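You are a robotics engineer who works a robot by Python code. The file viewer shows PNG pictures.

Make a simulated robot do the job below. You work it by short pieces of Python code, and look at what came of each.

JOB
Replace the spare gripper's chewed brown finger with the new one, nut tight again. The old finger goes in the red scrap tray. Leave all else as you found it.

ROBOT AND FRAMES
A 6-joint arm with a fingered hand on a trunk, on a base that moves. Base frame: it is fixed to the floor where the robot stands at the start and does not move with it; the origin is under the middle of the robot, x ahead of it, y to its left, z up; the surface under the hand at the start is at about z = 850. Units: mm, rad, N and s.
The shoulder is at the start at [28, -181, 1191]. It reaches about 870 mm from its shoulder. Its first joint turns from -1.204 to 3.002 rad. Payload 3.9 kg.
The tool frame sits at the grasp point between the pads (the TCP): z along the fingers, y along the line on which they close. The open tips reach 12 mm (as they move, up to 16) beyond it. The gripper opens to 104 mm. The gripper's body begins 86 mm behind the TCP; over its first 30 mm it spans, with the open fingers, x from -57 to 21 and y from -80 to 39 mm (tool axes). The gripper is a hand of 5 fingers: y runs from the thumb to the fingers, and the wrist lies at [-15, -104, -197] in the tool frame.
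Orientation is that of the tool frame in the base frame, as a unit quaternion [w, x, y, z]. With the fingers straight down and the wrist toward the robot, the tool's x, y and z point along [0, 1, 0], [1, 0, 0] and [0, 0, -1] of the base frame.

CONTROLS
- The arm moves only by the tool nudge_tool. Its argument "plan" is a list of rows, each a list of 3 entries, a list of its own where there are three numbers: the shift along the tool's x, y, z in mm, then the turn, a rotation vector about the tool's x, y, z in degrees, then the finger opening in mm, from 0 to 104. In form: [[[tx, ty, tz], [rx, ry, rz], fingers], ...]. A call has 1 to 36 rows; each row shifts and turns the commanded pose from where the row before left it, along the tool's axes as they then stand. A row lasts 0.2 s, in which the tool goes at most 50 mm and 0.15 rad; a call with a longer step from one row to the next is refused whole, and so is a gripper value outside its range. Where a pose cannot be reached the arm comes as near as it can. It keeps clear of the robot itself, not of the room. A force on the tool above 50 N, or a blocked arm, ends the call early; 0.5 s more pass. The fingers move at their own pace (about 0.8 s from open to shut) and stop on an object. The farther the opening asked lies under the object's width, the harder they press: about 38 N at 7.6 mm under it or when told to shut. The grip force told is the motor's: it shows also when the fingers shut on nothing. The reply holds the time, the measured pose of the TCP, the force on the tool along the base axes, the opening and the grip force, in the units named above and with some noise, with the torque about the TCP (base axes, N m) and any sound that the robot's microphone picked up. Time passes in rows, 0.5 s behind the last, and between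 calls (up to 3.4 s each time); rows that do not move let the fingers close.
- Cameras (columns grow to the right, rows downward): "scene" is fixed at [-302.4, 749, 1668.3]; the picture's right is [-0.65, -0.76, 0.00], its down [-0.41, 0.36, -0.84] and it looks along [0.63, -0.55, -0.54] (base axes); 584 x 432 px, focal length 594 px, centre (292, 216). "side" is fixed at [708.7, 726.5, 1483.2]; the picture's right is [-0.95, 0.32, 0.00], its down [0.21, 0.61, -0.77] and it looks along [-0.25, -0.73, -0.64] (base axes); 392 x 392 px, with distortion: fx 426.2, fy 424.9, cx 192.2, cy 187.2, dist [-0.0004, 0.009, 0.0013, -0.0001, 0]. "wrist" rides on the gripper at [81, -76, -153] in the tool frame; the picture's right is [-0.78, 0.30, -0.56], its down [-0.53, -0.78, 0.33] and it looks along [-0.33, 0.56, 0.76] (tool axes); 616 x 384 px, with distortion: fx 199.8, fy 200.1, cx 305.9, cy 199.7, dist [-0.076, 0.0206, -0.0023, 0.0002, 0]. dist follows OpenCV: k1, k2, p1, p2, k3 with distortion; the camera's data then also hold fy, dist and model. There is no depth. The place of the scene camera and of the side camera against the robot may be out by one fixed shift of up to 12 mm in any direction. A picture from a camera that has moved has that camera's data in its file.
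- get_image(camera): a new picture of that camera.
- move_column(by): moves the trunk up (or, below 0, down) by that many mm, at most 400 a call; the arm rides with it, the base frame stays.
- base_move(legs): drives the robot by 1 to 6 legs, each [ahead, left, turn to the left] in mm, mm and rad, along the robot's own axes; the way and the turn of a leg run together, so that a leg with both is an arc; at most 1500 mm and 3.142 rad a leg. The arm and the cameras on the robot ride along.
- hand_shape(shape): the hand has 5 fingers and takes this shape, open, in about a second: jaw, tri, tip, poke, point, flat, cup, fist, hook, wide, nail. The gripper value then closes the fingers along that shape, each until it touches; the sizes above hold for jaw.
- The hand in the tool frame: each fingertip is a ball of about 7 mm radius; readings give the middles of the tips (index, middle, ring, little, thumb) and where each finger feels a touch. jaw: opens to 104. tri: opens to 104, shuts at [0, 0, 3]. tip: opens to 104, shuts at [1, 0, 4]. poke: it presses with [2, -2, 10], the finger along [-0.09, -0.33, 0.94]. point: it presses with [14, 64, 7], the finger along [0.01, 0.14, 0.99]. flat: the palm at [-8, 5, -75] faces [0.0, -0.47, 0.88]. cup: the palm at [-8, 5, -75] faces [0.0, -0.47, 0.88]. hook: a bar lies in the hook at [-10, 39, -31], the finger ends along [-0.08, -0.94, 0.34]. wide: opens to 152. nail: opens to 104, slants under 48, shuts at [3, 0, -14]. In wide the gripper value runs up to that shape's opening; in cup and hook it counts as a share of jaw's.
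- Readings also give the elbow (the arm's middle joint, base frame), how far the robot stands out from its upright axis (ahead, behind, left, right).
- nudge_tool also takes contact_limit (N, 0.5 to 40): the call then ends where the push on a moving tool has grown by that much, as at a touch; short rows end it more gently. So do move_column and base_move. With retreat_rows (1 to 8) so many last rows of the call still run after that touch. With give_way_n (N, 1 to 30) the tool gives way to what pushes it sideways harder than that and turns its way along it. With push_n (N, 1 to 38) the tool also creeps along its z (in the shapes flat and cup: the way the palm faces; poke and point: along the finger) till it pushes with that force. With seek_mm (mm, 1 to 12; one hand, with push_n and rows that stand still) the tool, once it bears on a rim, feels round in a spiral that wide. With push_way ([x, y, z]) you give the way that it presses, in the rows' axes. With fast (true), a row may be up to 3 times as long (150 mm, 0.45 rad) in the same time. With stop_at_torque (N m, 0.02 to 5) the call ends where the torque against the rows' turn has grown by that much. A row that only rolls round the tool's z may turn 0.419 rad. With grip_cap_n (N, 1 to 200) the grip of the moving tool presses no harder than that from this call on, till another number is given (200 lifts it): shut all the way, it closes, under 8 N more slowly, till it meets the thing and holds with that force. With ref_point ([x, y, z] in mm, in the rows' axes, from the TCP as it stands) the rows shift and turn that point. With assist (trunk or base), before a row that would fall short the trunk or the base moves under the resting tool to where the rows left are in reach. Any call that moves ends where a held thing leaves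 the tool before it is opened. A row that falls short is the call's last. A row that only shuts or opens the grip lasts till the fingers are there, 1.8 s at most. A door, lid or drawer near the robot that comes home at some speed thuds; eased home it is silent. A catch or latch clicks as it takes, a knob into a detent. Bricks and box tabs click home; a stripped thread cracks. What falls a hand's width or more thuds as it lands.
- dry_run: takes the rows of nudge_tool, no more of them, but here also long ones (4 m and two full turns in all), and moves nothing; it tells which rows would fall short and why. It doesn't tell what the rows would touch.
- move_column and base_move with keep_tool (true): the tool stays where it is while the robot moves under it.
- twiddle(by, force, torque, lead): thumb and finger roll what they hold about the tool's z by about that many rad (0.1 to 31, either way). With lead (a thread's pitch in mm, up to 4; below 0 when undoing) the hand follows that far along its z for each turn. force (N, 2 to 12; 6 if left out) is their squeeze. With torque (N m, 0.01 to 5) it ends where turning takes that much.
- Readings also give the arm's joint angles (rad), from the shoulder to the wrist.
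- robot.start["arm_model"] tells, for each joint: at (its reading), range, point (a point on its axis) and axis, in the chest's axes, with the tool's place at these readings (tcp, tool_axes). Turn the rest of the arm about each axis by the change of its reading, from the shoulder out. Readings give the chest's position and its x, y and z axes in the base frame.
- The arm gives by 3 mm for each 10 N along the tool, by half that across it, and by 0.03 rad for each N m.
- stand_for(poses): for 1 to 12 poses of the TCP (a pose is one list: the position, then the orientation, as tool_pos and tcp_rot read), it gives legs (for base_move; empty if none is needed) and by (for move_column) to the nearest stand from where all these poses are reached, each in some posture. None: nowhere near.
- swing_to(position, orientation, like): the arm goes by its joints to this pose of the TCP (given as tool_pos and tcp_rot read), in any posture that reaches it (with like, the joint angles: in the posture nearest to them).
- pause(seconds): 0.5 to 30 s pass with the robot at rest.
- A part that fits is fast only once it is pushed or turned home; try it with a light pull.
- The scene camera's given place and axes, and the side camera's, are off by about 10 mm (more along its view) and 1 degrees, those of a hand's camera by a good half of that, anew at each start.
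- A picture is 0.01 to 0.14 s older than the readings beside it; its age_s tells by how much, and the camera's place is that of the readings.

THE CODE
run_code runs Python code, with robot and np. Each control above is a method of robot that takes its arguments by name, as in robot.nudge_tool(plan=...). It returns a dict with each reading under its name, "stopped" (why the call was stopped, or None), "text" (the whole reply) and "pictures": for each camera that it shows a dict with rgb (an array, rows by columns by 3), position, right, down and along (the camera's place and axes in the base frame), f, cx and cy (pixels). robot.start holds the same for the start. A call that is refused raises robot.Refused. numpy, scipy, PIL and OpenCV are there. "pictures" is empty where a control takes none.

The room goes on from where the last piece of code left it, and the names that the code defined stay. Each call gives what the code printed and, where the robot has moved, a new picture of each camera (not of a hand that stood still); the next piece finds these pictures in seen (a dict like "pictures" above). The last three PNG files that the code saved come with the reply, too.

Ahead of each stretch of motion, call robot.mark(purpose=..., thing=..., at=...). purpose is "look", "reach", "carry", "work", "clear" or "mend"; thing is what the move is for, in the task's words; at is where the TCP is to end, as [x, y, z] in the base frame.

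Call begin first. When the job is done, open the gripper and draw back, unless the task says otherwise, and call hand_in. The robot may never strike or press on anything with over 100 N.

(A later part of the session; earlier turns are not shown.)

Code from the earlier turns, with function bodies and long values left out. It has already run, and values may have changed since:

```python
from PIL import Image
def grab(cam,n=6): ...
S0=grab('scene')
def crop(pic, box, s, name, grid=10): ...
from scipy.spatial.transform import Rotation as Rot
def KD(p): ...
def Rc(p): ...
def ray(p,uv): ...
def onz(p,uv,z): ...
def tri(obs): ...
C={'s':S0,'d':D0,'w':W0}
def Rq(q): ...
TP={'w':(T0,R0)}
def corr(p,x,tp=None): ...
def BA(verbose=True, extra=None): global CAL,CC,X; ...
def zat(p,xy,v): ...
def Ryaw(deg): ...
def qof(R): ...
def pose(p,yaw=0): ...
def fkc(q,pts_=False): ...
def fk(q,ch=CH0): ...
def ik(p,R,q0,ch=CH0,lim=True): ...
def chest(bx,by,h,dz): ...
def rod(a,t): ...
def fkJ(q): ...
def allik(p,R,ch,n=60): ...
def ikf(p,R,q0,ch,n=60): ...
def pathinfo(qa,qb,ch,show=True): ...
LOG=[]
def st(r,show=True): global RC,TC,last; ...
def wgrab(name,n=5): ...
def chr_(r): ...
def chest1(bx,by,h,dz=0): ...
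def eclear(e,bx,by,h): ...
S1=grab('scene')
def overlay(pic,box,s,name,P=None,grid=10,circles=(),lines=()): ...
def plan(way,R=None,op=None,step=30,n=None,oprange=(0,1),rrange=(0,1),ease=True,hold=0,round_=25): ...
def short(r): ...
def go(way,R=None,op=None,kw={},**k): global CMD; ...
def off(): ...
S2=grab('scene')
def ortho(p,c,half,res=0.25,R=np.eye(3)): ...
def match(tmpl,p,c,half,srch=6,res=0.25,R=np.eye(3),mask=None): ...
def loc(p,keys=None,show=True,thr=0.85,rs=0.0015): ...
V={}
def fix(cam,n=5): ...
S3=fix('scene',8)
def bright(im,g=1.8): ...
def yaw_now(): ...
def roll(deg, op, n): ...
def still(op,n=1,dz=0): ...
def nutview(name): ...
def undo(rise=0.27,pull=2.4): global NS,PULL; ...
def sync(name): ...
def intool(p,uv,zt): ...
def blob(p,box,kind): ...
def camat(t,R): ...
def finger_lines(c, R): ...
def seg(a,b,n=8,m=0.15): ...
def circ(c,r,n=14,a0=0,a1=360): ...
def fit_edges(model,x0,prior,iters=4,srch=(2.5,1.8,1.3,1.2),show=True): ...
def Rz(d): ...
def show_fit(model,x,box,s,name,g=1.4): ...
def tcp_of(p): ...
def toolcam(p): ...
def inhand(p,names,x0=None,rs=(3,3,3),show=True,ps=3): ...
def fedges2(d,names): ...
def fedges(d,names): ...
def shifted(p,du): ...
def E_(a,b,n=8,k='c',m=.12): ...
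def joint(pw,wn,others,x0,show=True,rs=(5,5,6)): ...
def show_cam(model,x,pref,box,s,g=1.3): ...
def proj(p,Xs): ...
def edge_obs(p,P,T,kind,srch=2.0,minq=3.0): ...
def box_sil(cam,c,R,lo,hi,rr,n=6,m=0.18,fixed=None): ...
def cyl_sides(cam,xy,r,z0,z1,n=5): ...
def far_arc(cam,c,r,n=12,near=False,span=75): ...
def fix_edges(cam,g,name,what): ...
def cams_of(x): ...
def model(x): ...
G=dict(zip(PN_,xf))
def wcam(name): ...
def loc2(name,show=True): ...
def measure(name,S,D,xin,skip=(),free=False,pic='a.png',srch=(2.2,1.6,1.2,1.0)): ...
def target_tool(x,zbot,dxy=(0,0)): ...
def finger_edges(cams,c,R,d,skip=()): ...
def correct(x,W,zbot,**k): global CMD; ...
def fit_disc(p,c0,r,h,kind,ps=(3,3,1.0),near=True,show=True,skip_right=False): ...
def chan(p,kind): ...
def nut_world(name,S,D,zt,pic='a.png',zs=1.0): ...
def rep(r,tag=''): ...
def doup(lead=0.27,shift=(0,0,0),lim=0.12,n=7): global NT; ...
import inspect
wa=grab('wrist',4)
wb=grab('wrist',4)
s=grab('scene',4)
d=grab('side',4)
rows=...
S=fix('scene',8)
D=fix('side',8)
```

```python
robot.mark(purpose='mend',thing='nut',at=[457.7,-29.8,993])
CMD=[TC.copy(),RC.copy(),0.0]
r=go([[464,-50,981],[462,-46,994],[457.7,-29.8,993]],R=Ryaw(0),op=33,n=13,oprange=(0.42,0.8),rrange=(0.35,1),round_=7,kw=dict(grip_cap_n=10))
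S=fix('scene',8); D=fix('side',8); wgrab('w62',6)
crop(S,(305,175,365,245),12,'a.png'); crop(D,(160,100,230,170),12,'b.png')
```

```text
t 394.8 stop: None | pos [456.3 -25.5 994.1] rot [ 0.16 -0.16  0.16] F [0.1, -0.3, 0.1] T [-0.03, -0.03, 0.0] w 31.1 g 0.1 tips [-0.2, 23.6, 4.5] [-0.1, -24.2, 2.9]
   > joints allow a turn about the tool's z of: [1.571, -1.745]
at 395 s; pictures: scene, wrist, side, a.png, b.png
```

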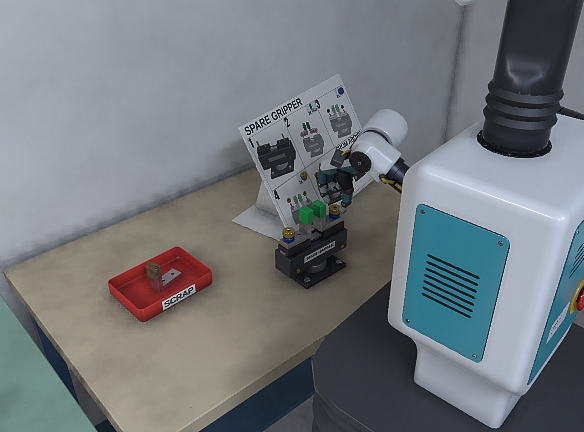

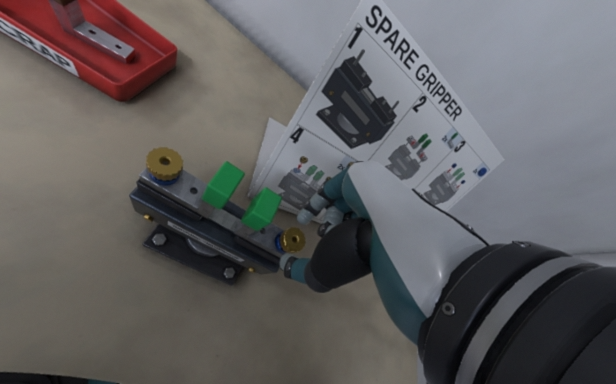

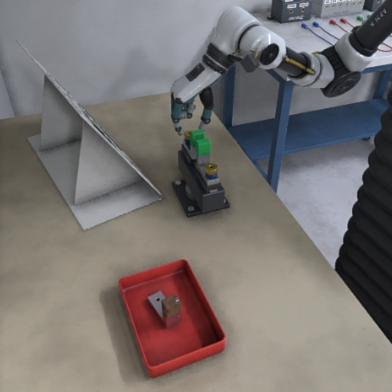

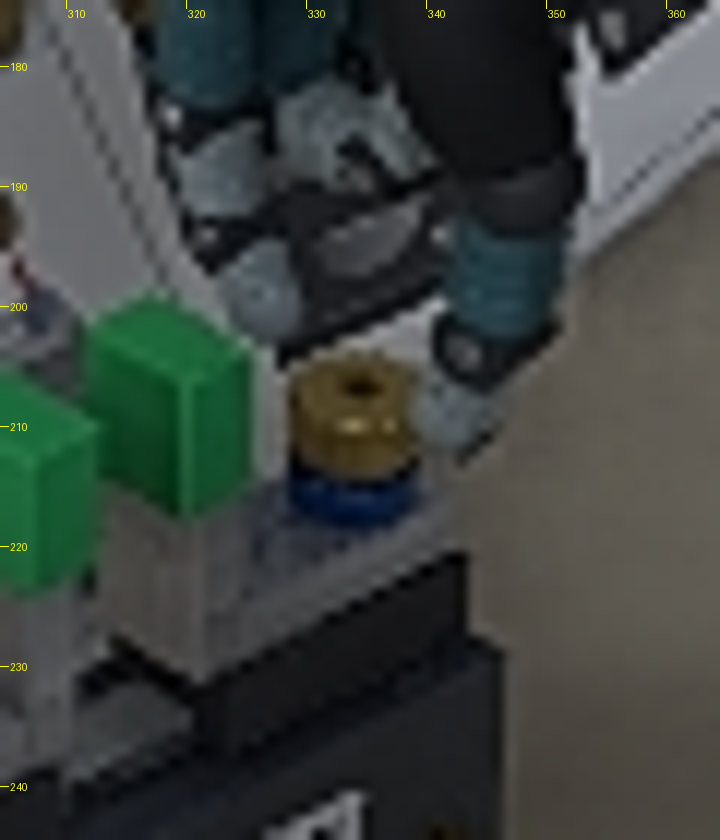

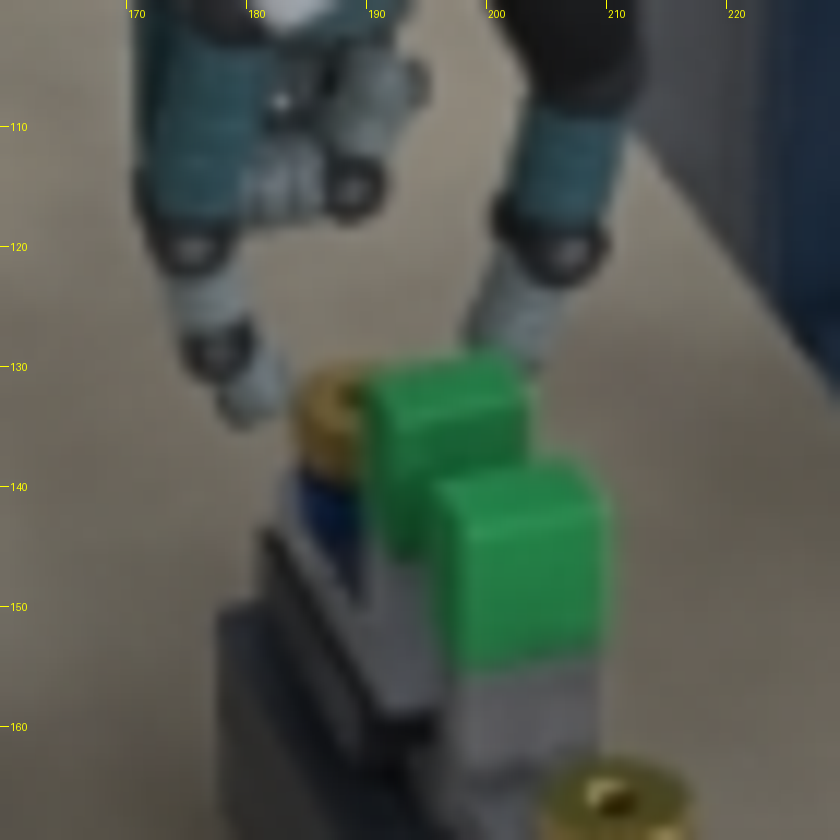

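```python
for k in TP:
    if np.linalg.norm(TP[k][0]-TC)<25: print(k,TP[k][0],round(np.degrees(Rot.from_matrix(TP[k][1]@Ryaw(0).T).as_rotvec())[2]))
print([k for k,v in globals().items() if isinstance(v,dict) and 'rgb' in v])
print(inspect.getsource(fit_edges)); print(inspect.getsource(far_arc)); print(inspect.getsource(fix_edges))
wgrab('w62',16)
x,W=nut_world('w62',S,D,16.0,zs=3)
```

```text
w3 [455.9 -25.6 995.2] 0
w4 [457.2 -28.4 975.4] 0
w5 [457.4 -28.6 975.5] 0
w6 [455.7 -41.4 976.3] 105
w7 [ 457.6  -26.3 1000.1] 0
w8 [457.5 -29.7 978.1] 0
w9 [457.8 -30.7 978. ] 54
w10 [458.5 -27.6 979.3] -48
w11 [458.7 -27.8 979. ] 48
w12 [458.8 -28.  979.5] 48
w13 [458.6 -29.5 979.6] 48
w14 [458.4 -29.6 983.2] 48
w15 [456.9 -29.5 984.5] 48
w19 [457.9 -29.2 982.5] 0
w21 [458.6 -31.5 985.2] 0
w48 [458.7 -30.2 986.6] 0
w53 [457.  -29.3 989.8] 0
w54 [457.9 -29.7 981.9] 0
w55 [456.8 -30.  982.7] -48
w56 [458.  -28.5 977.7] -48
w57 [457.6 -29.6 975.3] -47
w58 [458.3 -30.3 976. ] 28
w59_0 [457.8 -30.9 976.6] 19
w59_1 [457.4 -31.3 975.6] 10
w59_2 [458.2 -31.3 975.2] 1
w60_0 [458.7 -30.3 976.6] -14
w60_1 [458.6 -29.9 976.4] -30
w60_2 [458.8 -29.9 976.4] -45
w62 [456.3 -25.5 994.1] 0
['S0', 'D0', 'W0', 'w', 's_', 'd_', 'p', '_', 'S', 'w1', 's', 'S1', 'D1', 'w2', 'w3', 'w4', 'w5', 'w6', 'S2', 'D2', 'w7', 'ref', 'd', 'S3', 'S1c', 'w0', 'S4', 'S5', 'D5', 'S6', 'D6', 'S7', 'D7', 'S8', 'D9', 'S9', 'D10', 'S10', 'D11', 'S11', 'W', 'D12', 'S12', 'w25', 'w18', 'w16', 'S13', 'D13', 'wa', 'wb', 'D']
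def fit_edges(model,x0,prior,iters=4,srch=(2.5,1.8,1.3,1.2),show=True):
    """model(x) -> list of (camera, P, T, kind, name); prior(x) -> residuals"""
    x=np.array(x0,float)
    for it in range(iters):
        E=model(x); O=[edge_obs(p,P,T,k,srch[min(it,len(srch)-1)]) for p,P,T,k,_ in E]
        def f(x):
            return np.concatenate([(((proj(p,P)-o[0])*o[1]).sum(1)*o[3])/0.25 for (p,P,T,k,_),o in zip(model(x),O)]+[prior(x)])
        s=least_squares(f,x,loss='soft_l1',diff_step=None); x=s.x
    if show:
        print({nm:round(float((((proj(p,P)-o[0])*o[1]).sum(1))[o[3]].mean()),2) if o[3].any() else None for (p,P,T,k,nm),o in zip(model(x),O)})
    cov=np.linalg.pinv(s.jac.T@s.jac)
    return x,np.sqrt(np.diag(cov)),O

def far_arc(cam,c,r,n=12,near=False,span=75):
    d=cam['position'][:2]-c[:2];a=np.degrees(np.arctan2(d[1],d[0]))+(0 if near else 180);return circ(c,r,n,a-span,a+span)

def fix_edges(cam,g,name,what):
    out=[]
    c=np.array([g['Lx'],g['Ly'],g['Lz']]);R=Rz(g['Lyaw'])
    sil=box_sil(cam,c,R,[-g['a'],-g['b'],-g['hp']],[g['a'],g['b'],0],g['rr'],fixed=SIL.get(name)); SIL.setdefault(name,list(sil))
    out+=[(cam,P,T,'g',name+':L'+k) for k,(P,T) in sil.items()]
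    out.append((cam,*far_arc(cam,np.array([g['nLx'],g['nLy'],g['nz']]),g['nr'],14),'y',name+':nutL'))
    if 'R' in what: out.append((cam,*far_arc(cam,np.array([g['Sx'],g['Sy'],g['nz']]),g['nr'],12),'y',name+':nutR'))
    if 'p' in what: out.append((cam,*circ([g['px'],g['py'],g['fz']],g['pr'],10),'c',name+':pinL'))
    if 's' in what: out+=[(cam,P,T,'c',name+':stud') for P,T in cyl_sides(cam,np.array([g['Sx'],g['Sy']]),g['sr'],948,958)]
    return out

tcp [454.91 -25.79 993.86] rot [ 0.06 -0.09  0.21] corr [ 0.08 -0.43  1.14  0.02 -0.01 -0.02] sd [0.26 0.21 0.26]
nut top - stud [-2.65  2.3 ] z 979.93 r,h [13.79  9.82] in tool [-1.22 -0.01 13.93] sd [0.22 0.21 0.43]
at 395 s; pictures: a.png
```

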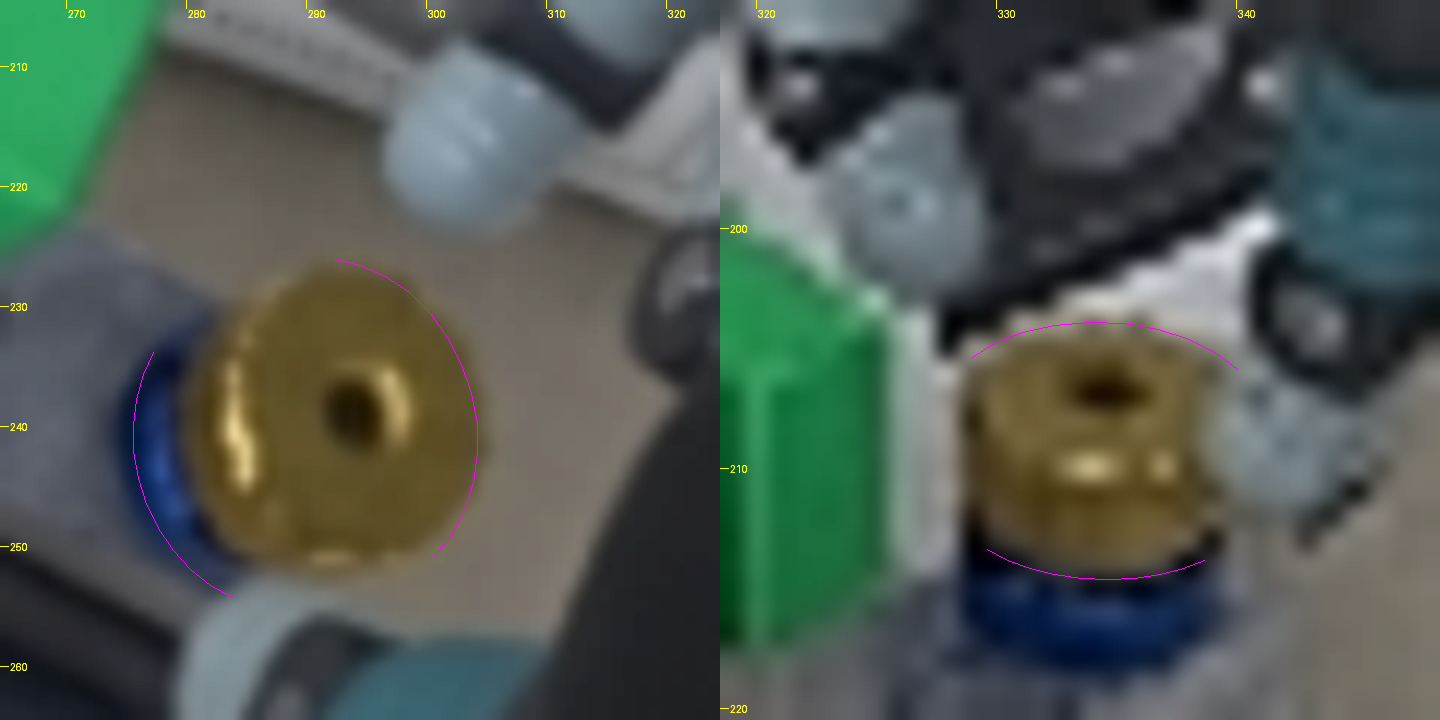

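```python
Sn=grab('scene',30)
names=['S0','S1','S2','S3','S4']
im=Image.new('RGB',(1500,1000))
L_=[('C_s',C['s']),('S0',S0),('S1',S1),('S2',S2),('S3',S3),('now',Sn)]
from PIL import ImageDraw
for i,(n,p) in enumerate(L_):
    a=np.clip(255*(p['rgb']/255.)**(1/1.4),0,255).astype(np.uint8)
    t=Image.fromarray(a).crop((321,197,346,222)).resize((500,500),Image.BICUBIC); ImageDraw.Draw(t).text((5,5),n,fill=(255,255,0)); im.paste(t,(500*(i%3),500*(i//3)))
im.save('a.png')
im=Image.new('RGB',(1440,720))
for i,k in enumerate(('w3','w62')):
    a=np.clip(255*(C[k]['rgb']/255.)**(1/1.5),0,255).astype(np.uint8)
    im.paste(Image.fromarray(a).crop((265,210,320,265)).resize((720,720),Image.LANCZOS),(720*i,0))
im.save('b.png')
def prof(p):
    a=p['rgb'].astype(float)[200:221,332:337].mean(1); return a
np.set_printoptions(linewidth=200)
for n,p in L_: 
    a=prof(p); print(n,np.round(a[:,0]-a[:,2]).astype(int))
```

```text
C_s [ -6  -6  -7  -3   9  25  35  34  36  44  53  54  50  40  12 -29 -57 -58 -42 -24 -13]
S0 [ -6  -6  -7  -3   9  25  35  34  36  44  53  54  50  40  12 -29 -57 -58 -42 -24 -13]
S1 [ -6  -7  -6   1  18  35  41  37  45  47  46  45  45  37  15 -19 -45 -49 -36 -19  -9]
S2 [ -4  -5  -3   5  21  34  35  33  42  43  43  41  39  30   9 -18 -47 -49 -35 -20  -9]
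S3 [ -5  -5  -3   6  23  36  40  36  44  47  46  44  40  30   7 -20 -50 -51 -36 -19  -8]
now [ -4  -5  -4   2  16  30  36  32  39  43  43  42  40  34  14 -19 -43 -46 -33 -18  -9]
at 395 s; pictures: a.png, b.png
```

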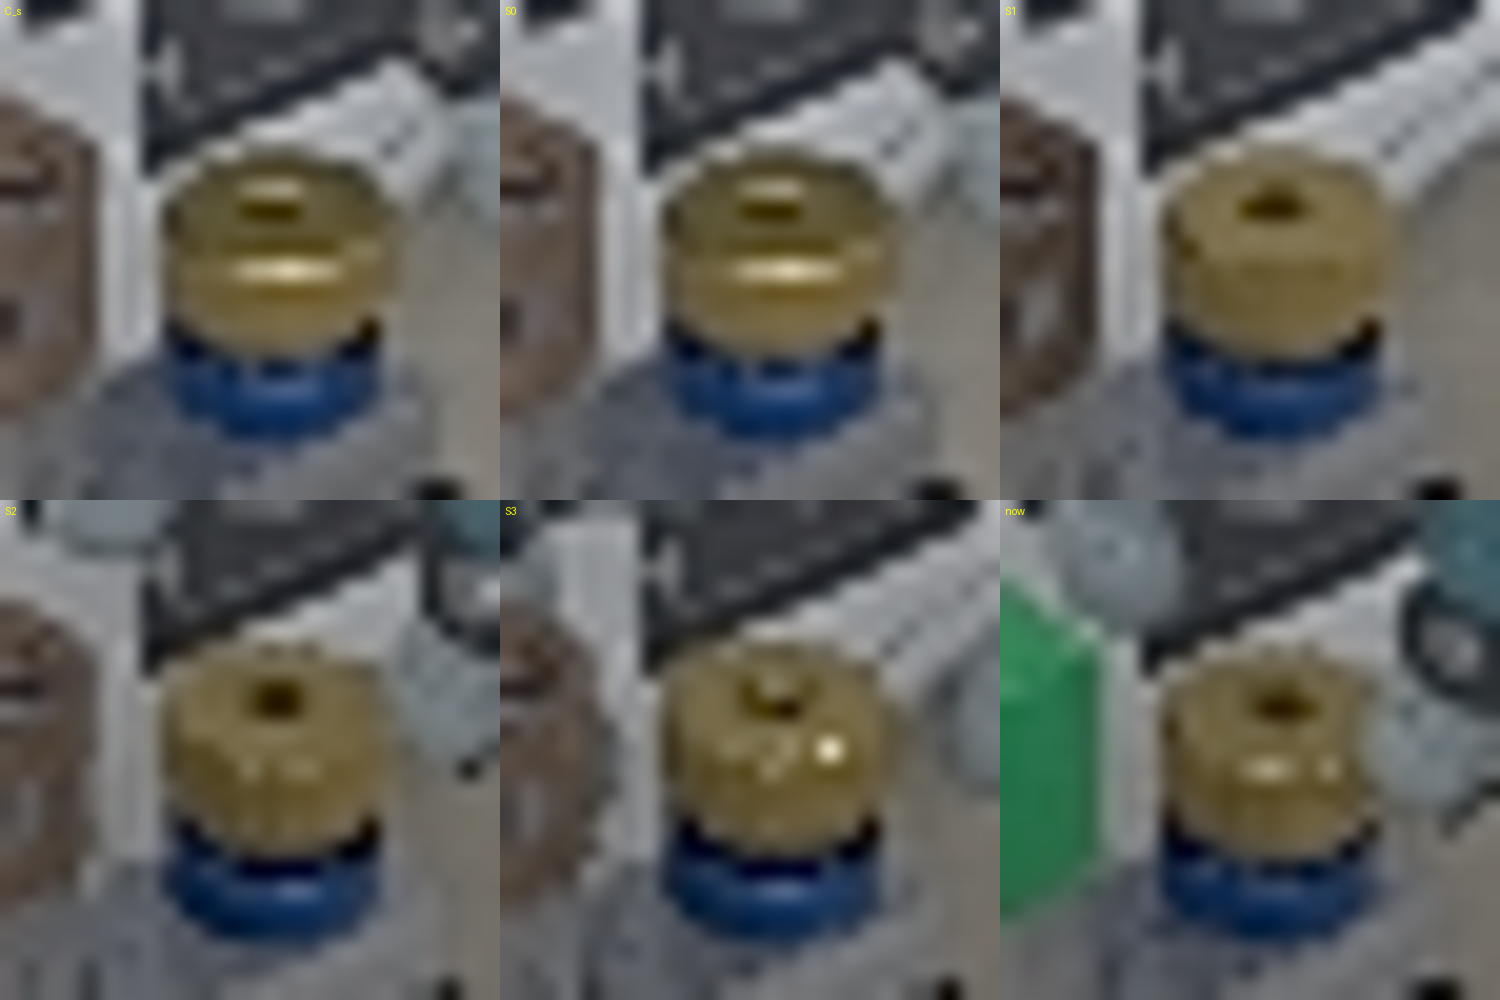

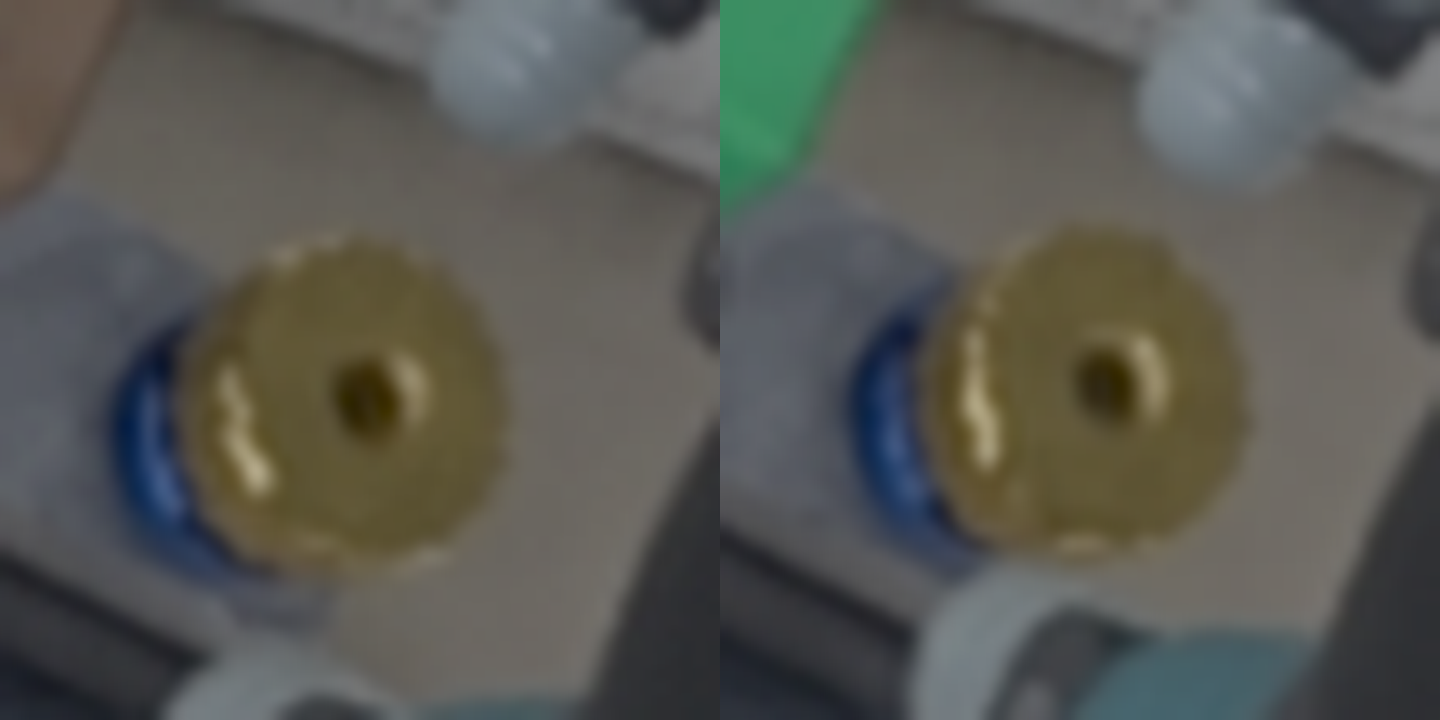

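```python
def nut_in_tool(p,ztool,guess=None):
    # centre of the nut's top in the tool frame, from its outline in a wrist picture
    c=corr(p,CAL[12:18],(TC.copy(),RC.copy()))
    def model(x):
        ctr=TC+RC@np.array([x[0],x[1],ztool]); return [(c,*far_arc(c,ctr,12.2,14,span=60),'y','far'),(c,*far_arc(c,ctr-[0,0,10],12.2,12,near=True,span=40),'y','near')]
    x,sd,O=fit_edges(model,np.zeros(2) if guess is None else guess,lambda x:x/5,show=False)
    return x
robot.mark(purpose='reach',thing='nut',at=[457.8,-29.1,975.2])
CMD=[V['w62']['tcp'].copy(),RC.copy(),33.0]
r=go([[457.6,-28.9,988],[457.6,-29.0,975.2]],R=Ryaw(15),op=32,n=7,round_=4,hold=1)
wc=grab('wrist',5); print('nut in tool',nut_in_tool(wc,-2.6))
crop(wc,(265,200,335,270),11,'a.png')
```

```text
t 396.8 stop: None | pos [457.6 -30.8 975.2] rot [ 0.32  0.32 15.27] F [1.2, -0.6, -0.2] T [-0.03, 0.03, 0.02] w 31.1 g 0.0 tips [-0.2, 23.6, 4.5] [-0.1, -24.2, 2.9]
   > joints allow a turn about the tool's z of: [1.92, -1.396]
nut in tool [ 0.69 -0.24]
at 397 s; pictures: scene, wrist, side, a.png
```

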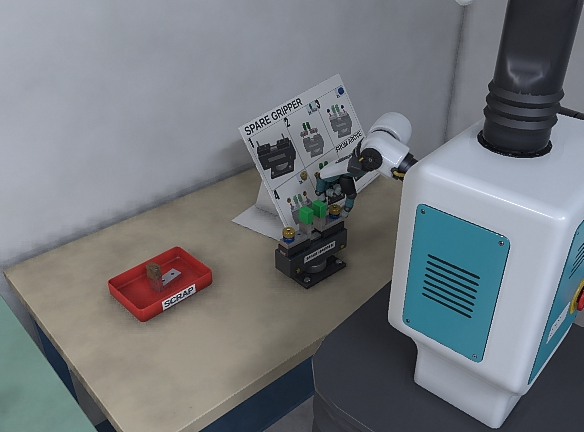

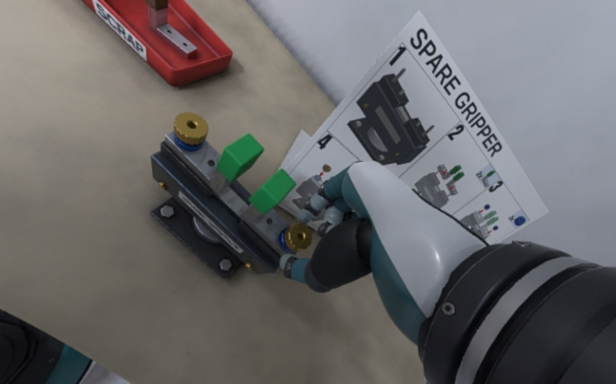

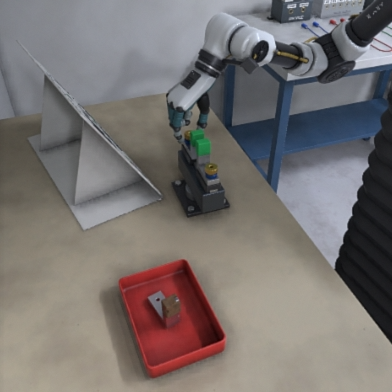

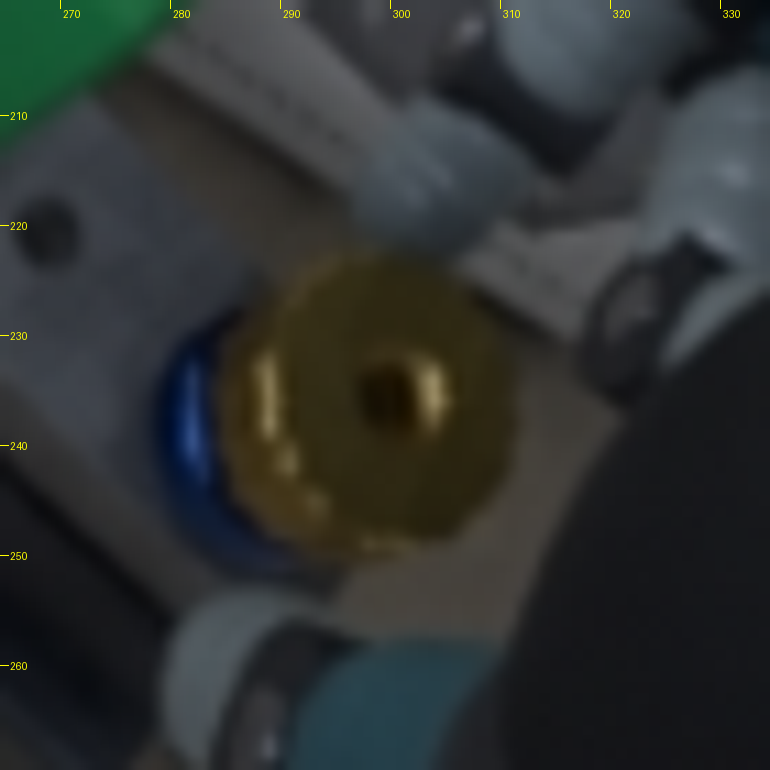

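```python
def nut_in_tool(p,ztool,pose=None):
    T_,R_=pose if pose is not None else (TC.copy(),RC.copy())
    c=corr(p,CAL[12:18],(T_,R_))
    def model(x):
        ctr=T_+R_@np.array([x[0],x[1],ztool]); return [(c,*far_arc(c,ctr,12.2,14,span=60),'y','far'),(c,*far_arc(c,ctr-[0,0,10],12.2,12,near=True,span=40),'y','near')]
    x,sd,O=fit_edges(model,np.zeros(2),lambda x:x/5,show=False)
    return x
for k in ('w58','w59_0','w59_1','w59_2','w60_0','w60_1','w60_2'): print(k,nut_in_tool(C[k],-1.6,TP[k]))
l=[q for q in LOG if q['time']==386.8][0]
print('wa',nut_in_tool(wa,-1.6,(np.array(l['tool_pos']),Rq(l['tcp_rot']))))
im=Image.new('RGB',(1600,800))
for i,p in enumerate([C[k] for k in ('w58','w59_0','w59_1','w59_2','w60_0','w60_1','w60_2')]+[wa]):
    a=np.clip(255*(p['rgb']/255.)**(1/1.6),0,255).astype(np.uint8)
    t=Image.fromarray(a).crop((275,212,325,262)).resize((400,400),Image.LANCZOS); dr=ImageDraw.Draw(t)
    for g in range(0,400,80): dr.line((g,0,g,400),fill=(90,90,0)); dr.line((0,g,400,g),fill=(90,90,0))
    im.paste(t,(400*(i%4),400*(i//4)))
im.save('a.png')
```

```text
w58 [ 0.6  -0.13]
w59_0 [-0.48  1.26]
w59_1 [0.85 1.83]
w59_2 [1.42 1.05]
w60_0 [ 0.74 -0.64]
w60_1 [-0.21 -0.95]
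w60_2 [-0.42 -0.16]
wa [1.27 1.38]
at 397 s; pictures: a.png
```

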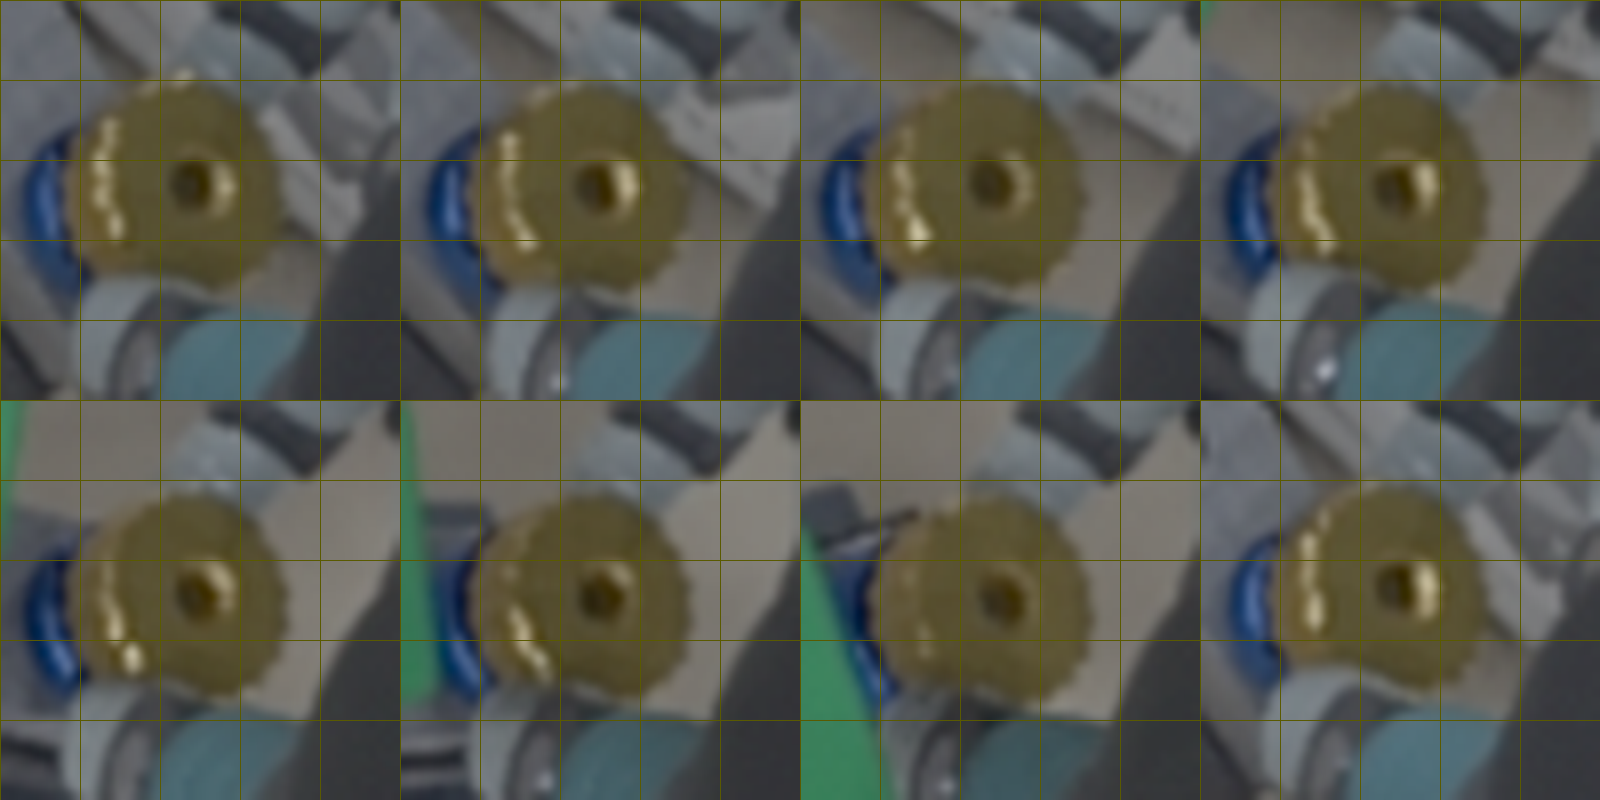

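```python
from scipy.ndimage import map_coordinates
def rim(p,pose,ztool=None,ctr=None,r0=12.0,a=None,span=62):
    T_,R_=pose; c=corr(p,CAL[12:18],(T_,R_))
    if ctr is None:
        x=nut_in_tool(p,ztool,pose); ctr=T_+R_@np.array([x[0],x[1],ztool])
    d=c['position'][:2]-ctr[:2]; am=np.degrees(np.arctan2(d[1],d[0]))+180
    an=np.radians(np.arange(am-span,am+span,0.5)); rr=np.arange(r0-1.6,r0+1.7,0.2)
    a_=p['rgb'].astype(float); ch=a_.mean(2)
    out=[]
    for r_ in rr:
        P=np.c_[ctr[0]+r_*np.cos(an),ctr[1]+r_*np.sin(an),np.full(len(an),ctr[2])]
        uv=proj(c,P); out.append(map_coordinates(ch,[uv[:,1],uv[:,0]],order=3))
    return an,np.array(out)
def phase(an,out,N):
    from scipy.ndimage import gaussian_filter1d
    s=out[4:13].mean(0); s=s-gaussian_filter1d(s,16); w=np.hanning(len(s))
    sg=np.sign(gaussian_filter1d(out[0]-out[-1],16))   # nut brighter (+) or darker (-) than what lies behind
    z=(s*sg*w*np.exp(-1j*N*an)).sum()/w.sum()*2
    return abs(z),(-np.degrees(np.angle(z))/N)%(360/N)
# tooth count from the left nut, seen close
an,out=rim(C['w60_2'],TP['w60_2'],ctr=np.array([G['nLx'],G['nLy'],G['nz']]),span=80)
print([(N,round(phase(an,out,N)[0],2)) for N in range(14,34)])
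for k in ('w58','w59_0','w59_1','w59_2','w60_0','w60_1','w60_2'):
    an,out=rim(C[k],TP[k],-1.6); yw=np.degrees(Rot.from_matrix(TP[k][1]@Ryaw(0).T).as_rotvec())[2]
    print(k,round(yw,1),[(N,round(phase(an,out,N)[0],2)) for N in range(18,30,2)])
crop(C['w60_2'],(60,265,160,345),10,'a.png')
```

```text
[(14, np.float64(0.45)), (15, np.float64(1.66)), (16, np.float64(3.12)), (17, np.float64(4.19)), (18, np.float64(4.31)), (19, np.float64(3.43)), (20, np.float64(2.04)), (21, np.float64(0.82)), (22, np.float64(0.07)), (23, np.float64(0.46)), (24, np.float64(0.88)), (25, np.float64(1.02)), (26, np.float64(0.88)), (27, np.float64(0.59)), (28, np.float64(0.17)), (29, np.float64(0.35)), (30, np.float64(0.74)), (31, np.float64(0.78)), (32, np.float64(0.47)), (33, np.float64(0.37))]
w58 27.6 [(18, np.float64(2.15)), (20, np.float64(2.17)), (22, np.float64(1.37)), (24, np.float64(0.55)), (26, np.float64(0.67)), (28, np.float64(0.75))]
w59_0 19.0 [(18, np.float64(2.49)), (20, np.float64(1.94)), (22, np.float64(0.7)), (24, np.float64(0.34)), (26, np.float64(0.58)), (28, np.float64(0.67))]
w59_1 9.8 [(18, np.float64(1.69)), (20, np.float64(1.07)), (22, np.float64(0.06)), (24, np.float64(0.42)), (26, np.float64(0.28)), (28, np.float64(0.24))]
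w59_2 1.1 [(18, np.float64(1.55)), (20, np.float64(1.14)), (22, np.float64(0.32)), (24, np.float64(0.1)), (26, np.float64(0.03)), (28, np.float64(0.11))]
w60_0 -14.1 [(18, np.float64(3.38)), (20, np.float64(2.3)), (22, np.float64(0.87)), (24, np.float64(0.49)), (26, np.float64(0.35)), (28, np.float64(0.24))]
w60_1 -29.7 [(18, np.float64(3.44)), (20, np.float64(2.66)), (22, np.float64(1.38)), (24, np.float64(0.47)), (26, np.float64(0.18)), (28, np.float64(0.18))]
w60_2 -45.3 [(18, np.float64(2.85)), (20, np.float64(2.05)), (22, np.float64(0.66)), (24, np.float64(0.33)), (26, np.float64(0.13)), (28, np.float64(0.11))]
at 397 s; pictures: a.png
```

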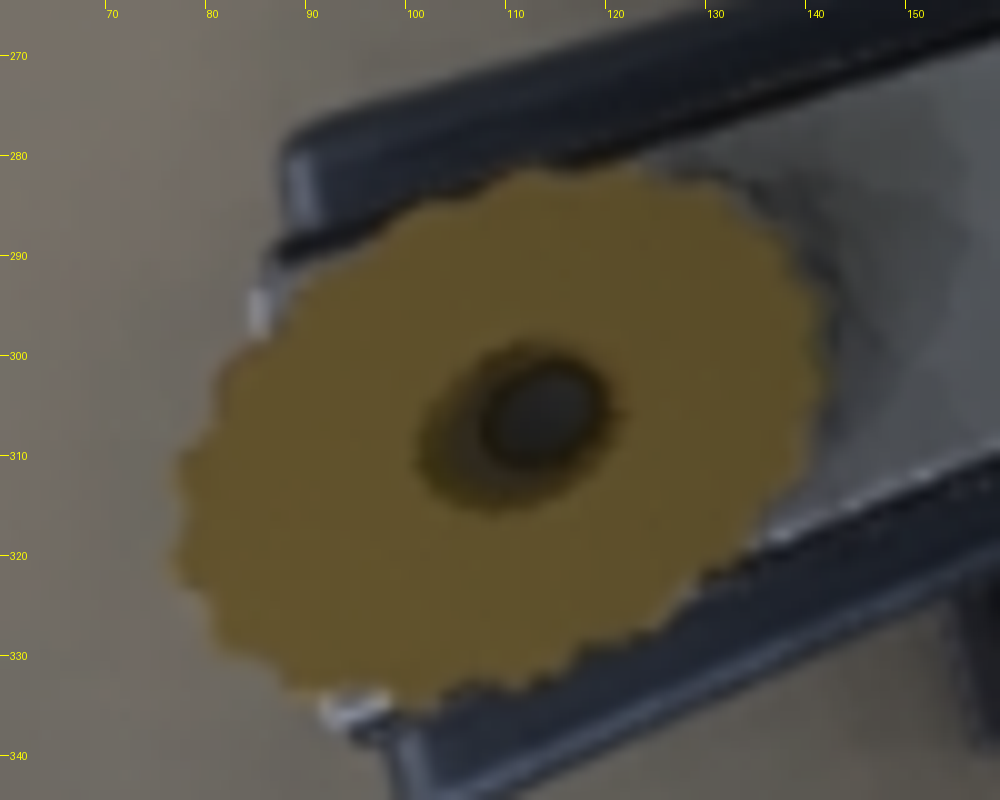

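```python
def pose_at(t):
    l=[q for q in LOG if q['time']==t][0]; return (np.array(l['tool_pos']),Rq(l['tcp_rot']))
def ph(p,pose,tag):
    zt=pose[0][2]-977.9
    T_,R_=pose; c=corr(p,CAL[12:18],pose)
    g=(R_.T@(np.array([458.3,-29.8,977.9])-T_))[:2]
    def model(x):
        ctr=T_+R_@np.array([x[0],x[1],zt]); return [(c,*far_arc(c,ctr,12.2,14,span=60),'y','far'),(c,*far_arc(c,ctr-[0,0,10],12.2,12,near=True,span=40),'y','near')]
    x,sd,O=fit_edges(model,g,lambda x:(x-g)/5,show=False)
    an,out=rim(p,pose,ctr=T_+R_@np.array([x[0],x[1],zt])); a,f=phase(an,out,18)
    yw=np.degrees(Rot.from_matrix(R_@Ryaw(0).T).as_rotvec())[2]
    print(tag,'yaw %.1f amp %.1f world phase %.1f  in hand %.1f'%(yw,a,f,(f-yw)%20),'nut',x.round(1)); return f
for k in ('w3','w4','w5','w57','w58','w59_0','w59_1','w59_2','w60_0','w60_1','w60_2'): ph(C[k],TP[k],k)
ph(wa,pose_at(386.8),'wa'); ph(wb,pose_at(390.4),'wb'); ph(C['w61'],TP['w61'],'w61'); ph(C['w62'],TP['w62'],'w62'); ph(wc,(TC,RC),'now')
```

```text
w3 yaw 0.0 amp 1.6 world phase 13.6  in hand 13.6 nut [-4.   1.9]
w4 yaw 0.0 amp 2.5 world phase 13.0  in hand 13.0 nut [-0.   1.3]
w5 yaw 0.0 amp 2.7 world phase 10.5  in hand 10.5 nut [0.1 1.3]
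w57 yaw -47.4 amp 1.9 world phase 14.3  in hand 1.7 nut [-0.1  0.7]
w58 yaw 27.6 amp 2.2 world phase 14.6  in hand 6.9 nut [ 0.7 -0.3]
w59_0 yaw 19.0 amp 2.4 world phase 14.1  in hand 15.2 nut [-0.6  1.4]
w59_1 yaw 9.8 amp 1.8 world phase 1.3  in hand 11.4 nut [1.2 1.5]
w59_2 yaw 1.1 amp 1.7 world phase 15.7  in hand 14.6 nut [1.9 0.5]
w60_0 yaw -14.1 amp 3.3 world phase 6.9  in hand 1.0 nut [ 0.6 -0.5]
w60_1 yaw -29.7 amp 3.4 world phase 12.9  in hand 2.6 nut [-0.2 -0.9]
w60_2 yaw -45.3 amp 2.8 world phase 2.0  in hand 7.3 nut [-0.5 -0.1]
wa yaw 27.5 amp 3.0 world phase 4.5  in hand 17.0 nut [1.2 1.5]
wb yaw -39.0 amp 1.7 world phase 2.8  in hand 1.7 nut [ 6.4 -5.1]
w61 yaw -39.2 amp 2.1 world phase 1.7  in hand 0.9 nut [ 10.2 -13. ]
w62 yaw 0.2 amp 1.3 world phase 3.7  in hand 3.6 nut [-3.6  1.3]
now yaw 15.3 amp 1.4 world phase 1.1  in hand 5.8 nut [ 0.7 -0.3]
at 397 s; pictures: none, as the robot has not moved
```

```python
def look(n=6):
    ims=[];T=[];F=[];tips=[];P=[]
    for i in range(n):
        r=robot.get_image(camera='wrist'); p=r['pictures']['wrist']; ims.append(p['rgb'].astype(np.float32))
        if 'ft_torque' in r: T.append(r['ft_torque']); F.append(r['ft_force']); tips.append([r['fingertips'][0],r['fingertips'][4]])
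    q=dict(p); q['rgb']=np.clip(np.mean(ims,0),0,255).astype(np.uint8)
    return q,(np.mean(T,0) if T else np.array(last['ft_torque'])),(np.mean(F,0) if F else np.array(last['ft_force'])),(np.mean(tips,0) if tips else np.array([last['fingertips'][0],last['fingertips'][4]]))
robot.mark(purpose='work',thing='nut',at=[457.3,-29.3,975.2])
r=st(robot.nudge_tool(plan=[[[1.5,0,0],[0,0,0],28]]+still(0,3),grip_cap_n=28),False); rep(r,'grip')
PICS=[]
def check(tag):
    q,T,F,tp=look(8); PICS.append(q); f=ph(q,(TC.copy(),RC.copy()),tag); print('    T',T.round(3),'F',F.round(1),'tips',tp.round(1).tolist()); return T,F,tp
T,F,tp=check('closed')
def sheet(name='a.png'):
    im=Image.new('RGB',(1600,400*((len(PICS)+3)//4)))
    for i,p in enumerate(PICS):
        a=np.clip(255*(p['rgb']/255.)**(1/1.6),0,255).astype(np.uint8)
        t=Image.fromarray(a).crop((275,212,325,262)).resize((400,400),Image.LANCZOS); dr=ImageDraw.Draw(t)
        for g in range(0,400,80): dr.line((g,0,g,400),fill=(90,90,0)); dr.line((0,g,400,g),fill=(90,90,0))
        im.paste(t,(400*(i%4),400*(i//4)))
    im.save(name)
r=st(robot.nudge_tool(plan=roll(-12,0,3)+still(0,2),stop_at_torque=0.42),False); rep(r,'turn')
T,F,tp=check('12')
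sheet()
```

```text
grip t 398.5 [458.1 -29.  975.7] yaw 15.4 mF [-0.51, 0.4, -0.12] T [0.0, 0.0, 0.03] w 19.7 g 28.2 [[0.3, 13.9, 3.6], None, None, None, [0.3, -13.7, 3.0]] []
closed yaw 15.4 amp 0.9 world phase 1.6  in hand 6.2 nut [0.3 1.4]
    T [0.   0.   0.03] F [-0.9 -0.6 -0.5] tips [[0.0, 16.1, 3.2], [-1.8, -16.8, 2.3]]
turn t 399.8 [458.7 -29.1 975.8] yaw 3.3 mF [-0.7, -0.8, 0.03] T [0.02, 0.01, 0.08] w 19.1 g 28.0 [[1.0, 13.0, 3.0], None, None, None, [-1.0, -11.2, 2.4]] []
12 yaw 3.3 amp 2.3 world phase 3.1  in hand 19.8 nut [-0.7 -0.9]
    T [0.02 0.01 0.08] F [-1.2 -2.9 -0.7] tips [[0.0, 16.1, 3.2], [-3.7, -17.3, 1.9]]
at 400 s; pictures: scene, wrist, side, a.png
```

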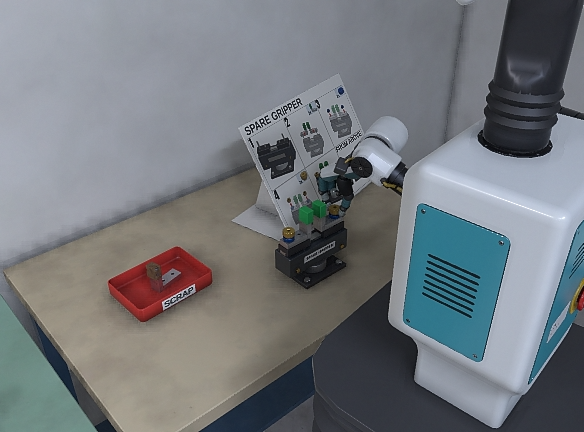

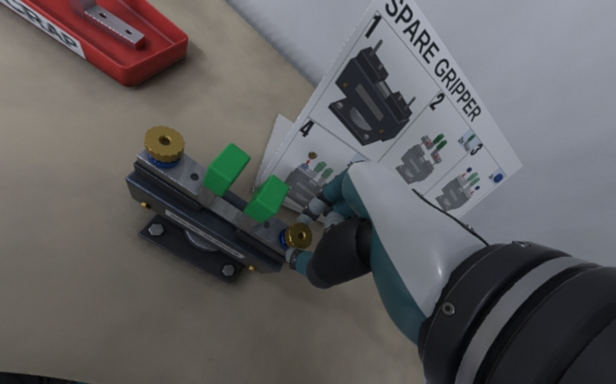

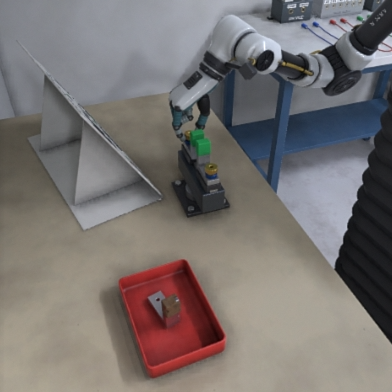

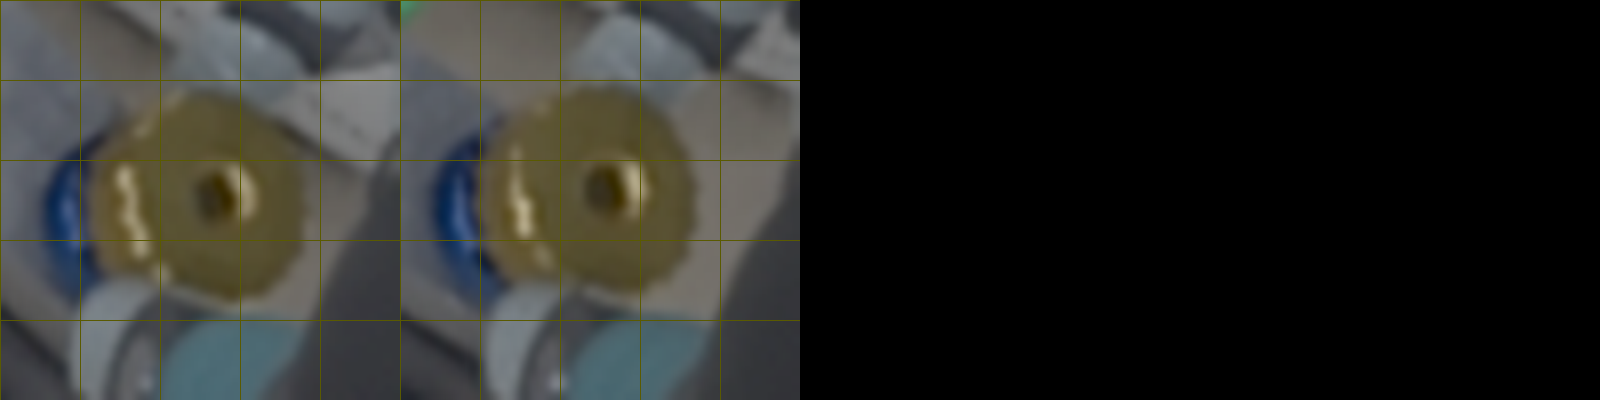

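```python
r=st(robot.nudge_tool(plan=roll(-9,0,3)+still(0,2),stop_at_torque=0.34),False); rep(r,'turn')
T,F,tp=check('21')
sheet()
```

```text
turn t 401.2 [457.4 -28.5 974.9] yaw -5.4 mF [-1.13, -2.1, 0.06] T [-0.03, 0.0, 0.15] w 18.8 g 28.4 [[-0.6, 13.1, 3.5], None, None, None, [-1.9, -12.1, 1.7]] []
21 yaw -5.4 amp 3.4 world phase 2.0  in hand 7.4 nut [-1.2  1. ]
    T [-0.03  0.    0.15] F [-0.7 -1.4 -0.1] tips [[0.0, 16.1, 3.2], [-1.8, -17.1, 3.1]]
at 401 s; pictures: scene, wrist, side, a.png
```

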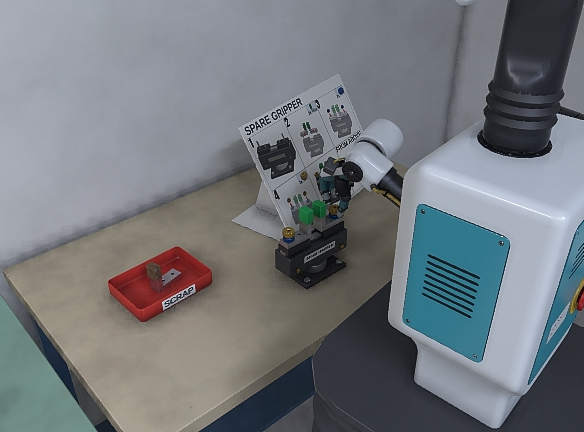

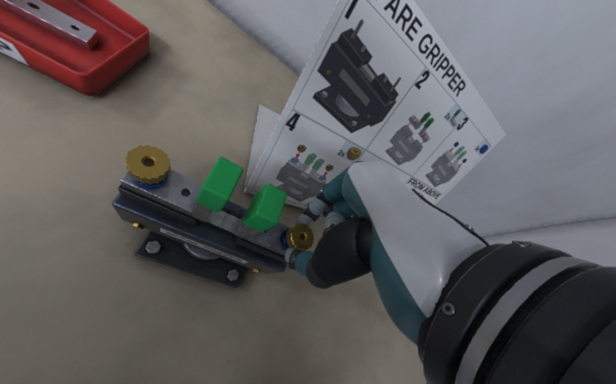

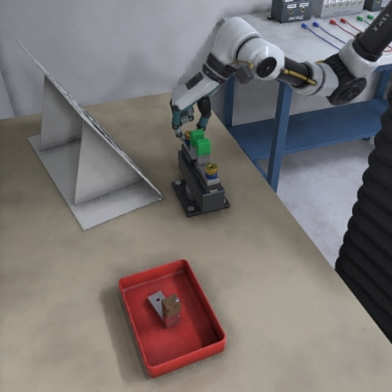

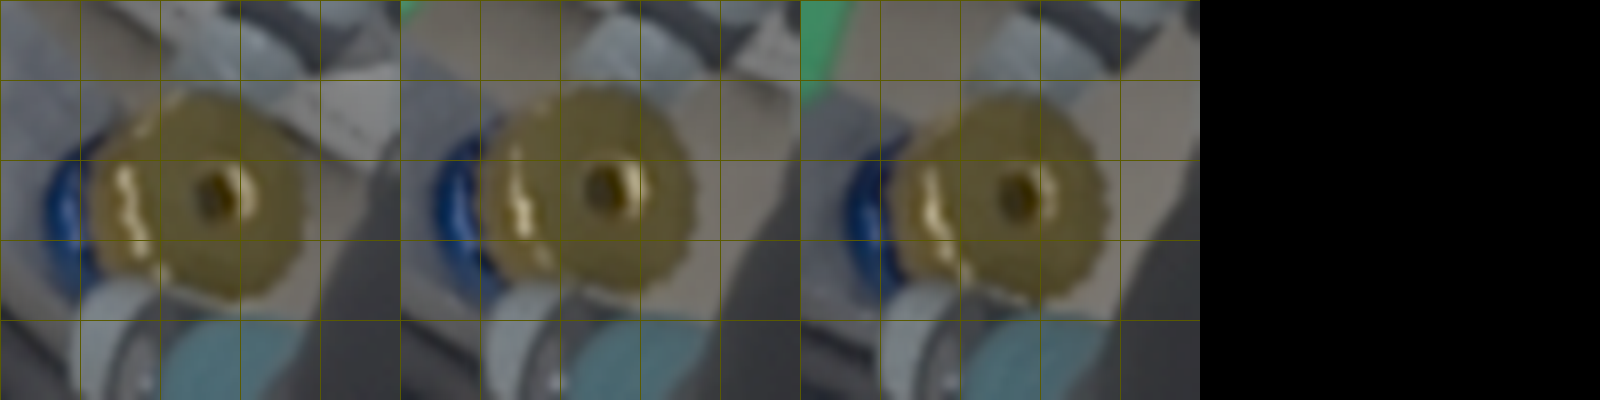

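```python
r=st(robot.nudge_tool(plan=roll(-14,0,4)+still(0,2),stop_at_torque=0.25),False); rep(r,'turn')
T,F,tp=check('35')
sheet()
```

```text
turn t 402.9 [457.7 -28.6 974.9] yaw -19.4 mF [-0.44, 0.89, -0.09] T [-0.01, -0.07, 0.33] w 18.6 g 28.2 [[-0.3, 12.0, 3.1], None, None, None, [-3.4, -12.1, 2.0]] []
35 yaw -19.4 amp 3.2 world phase 1.4  in hand 0.8 nut [-0.9  0.3]
    T [-0.01 -0.07  0.33] F [-0.8 -0.9 -0.1] tips [[1.6, 16.5, 3.7], [-4.1, -16.9, 1.8]]
at 403 s; pictures: scene, wrist, side, a.png
```

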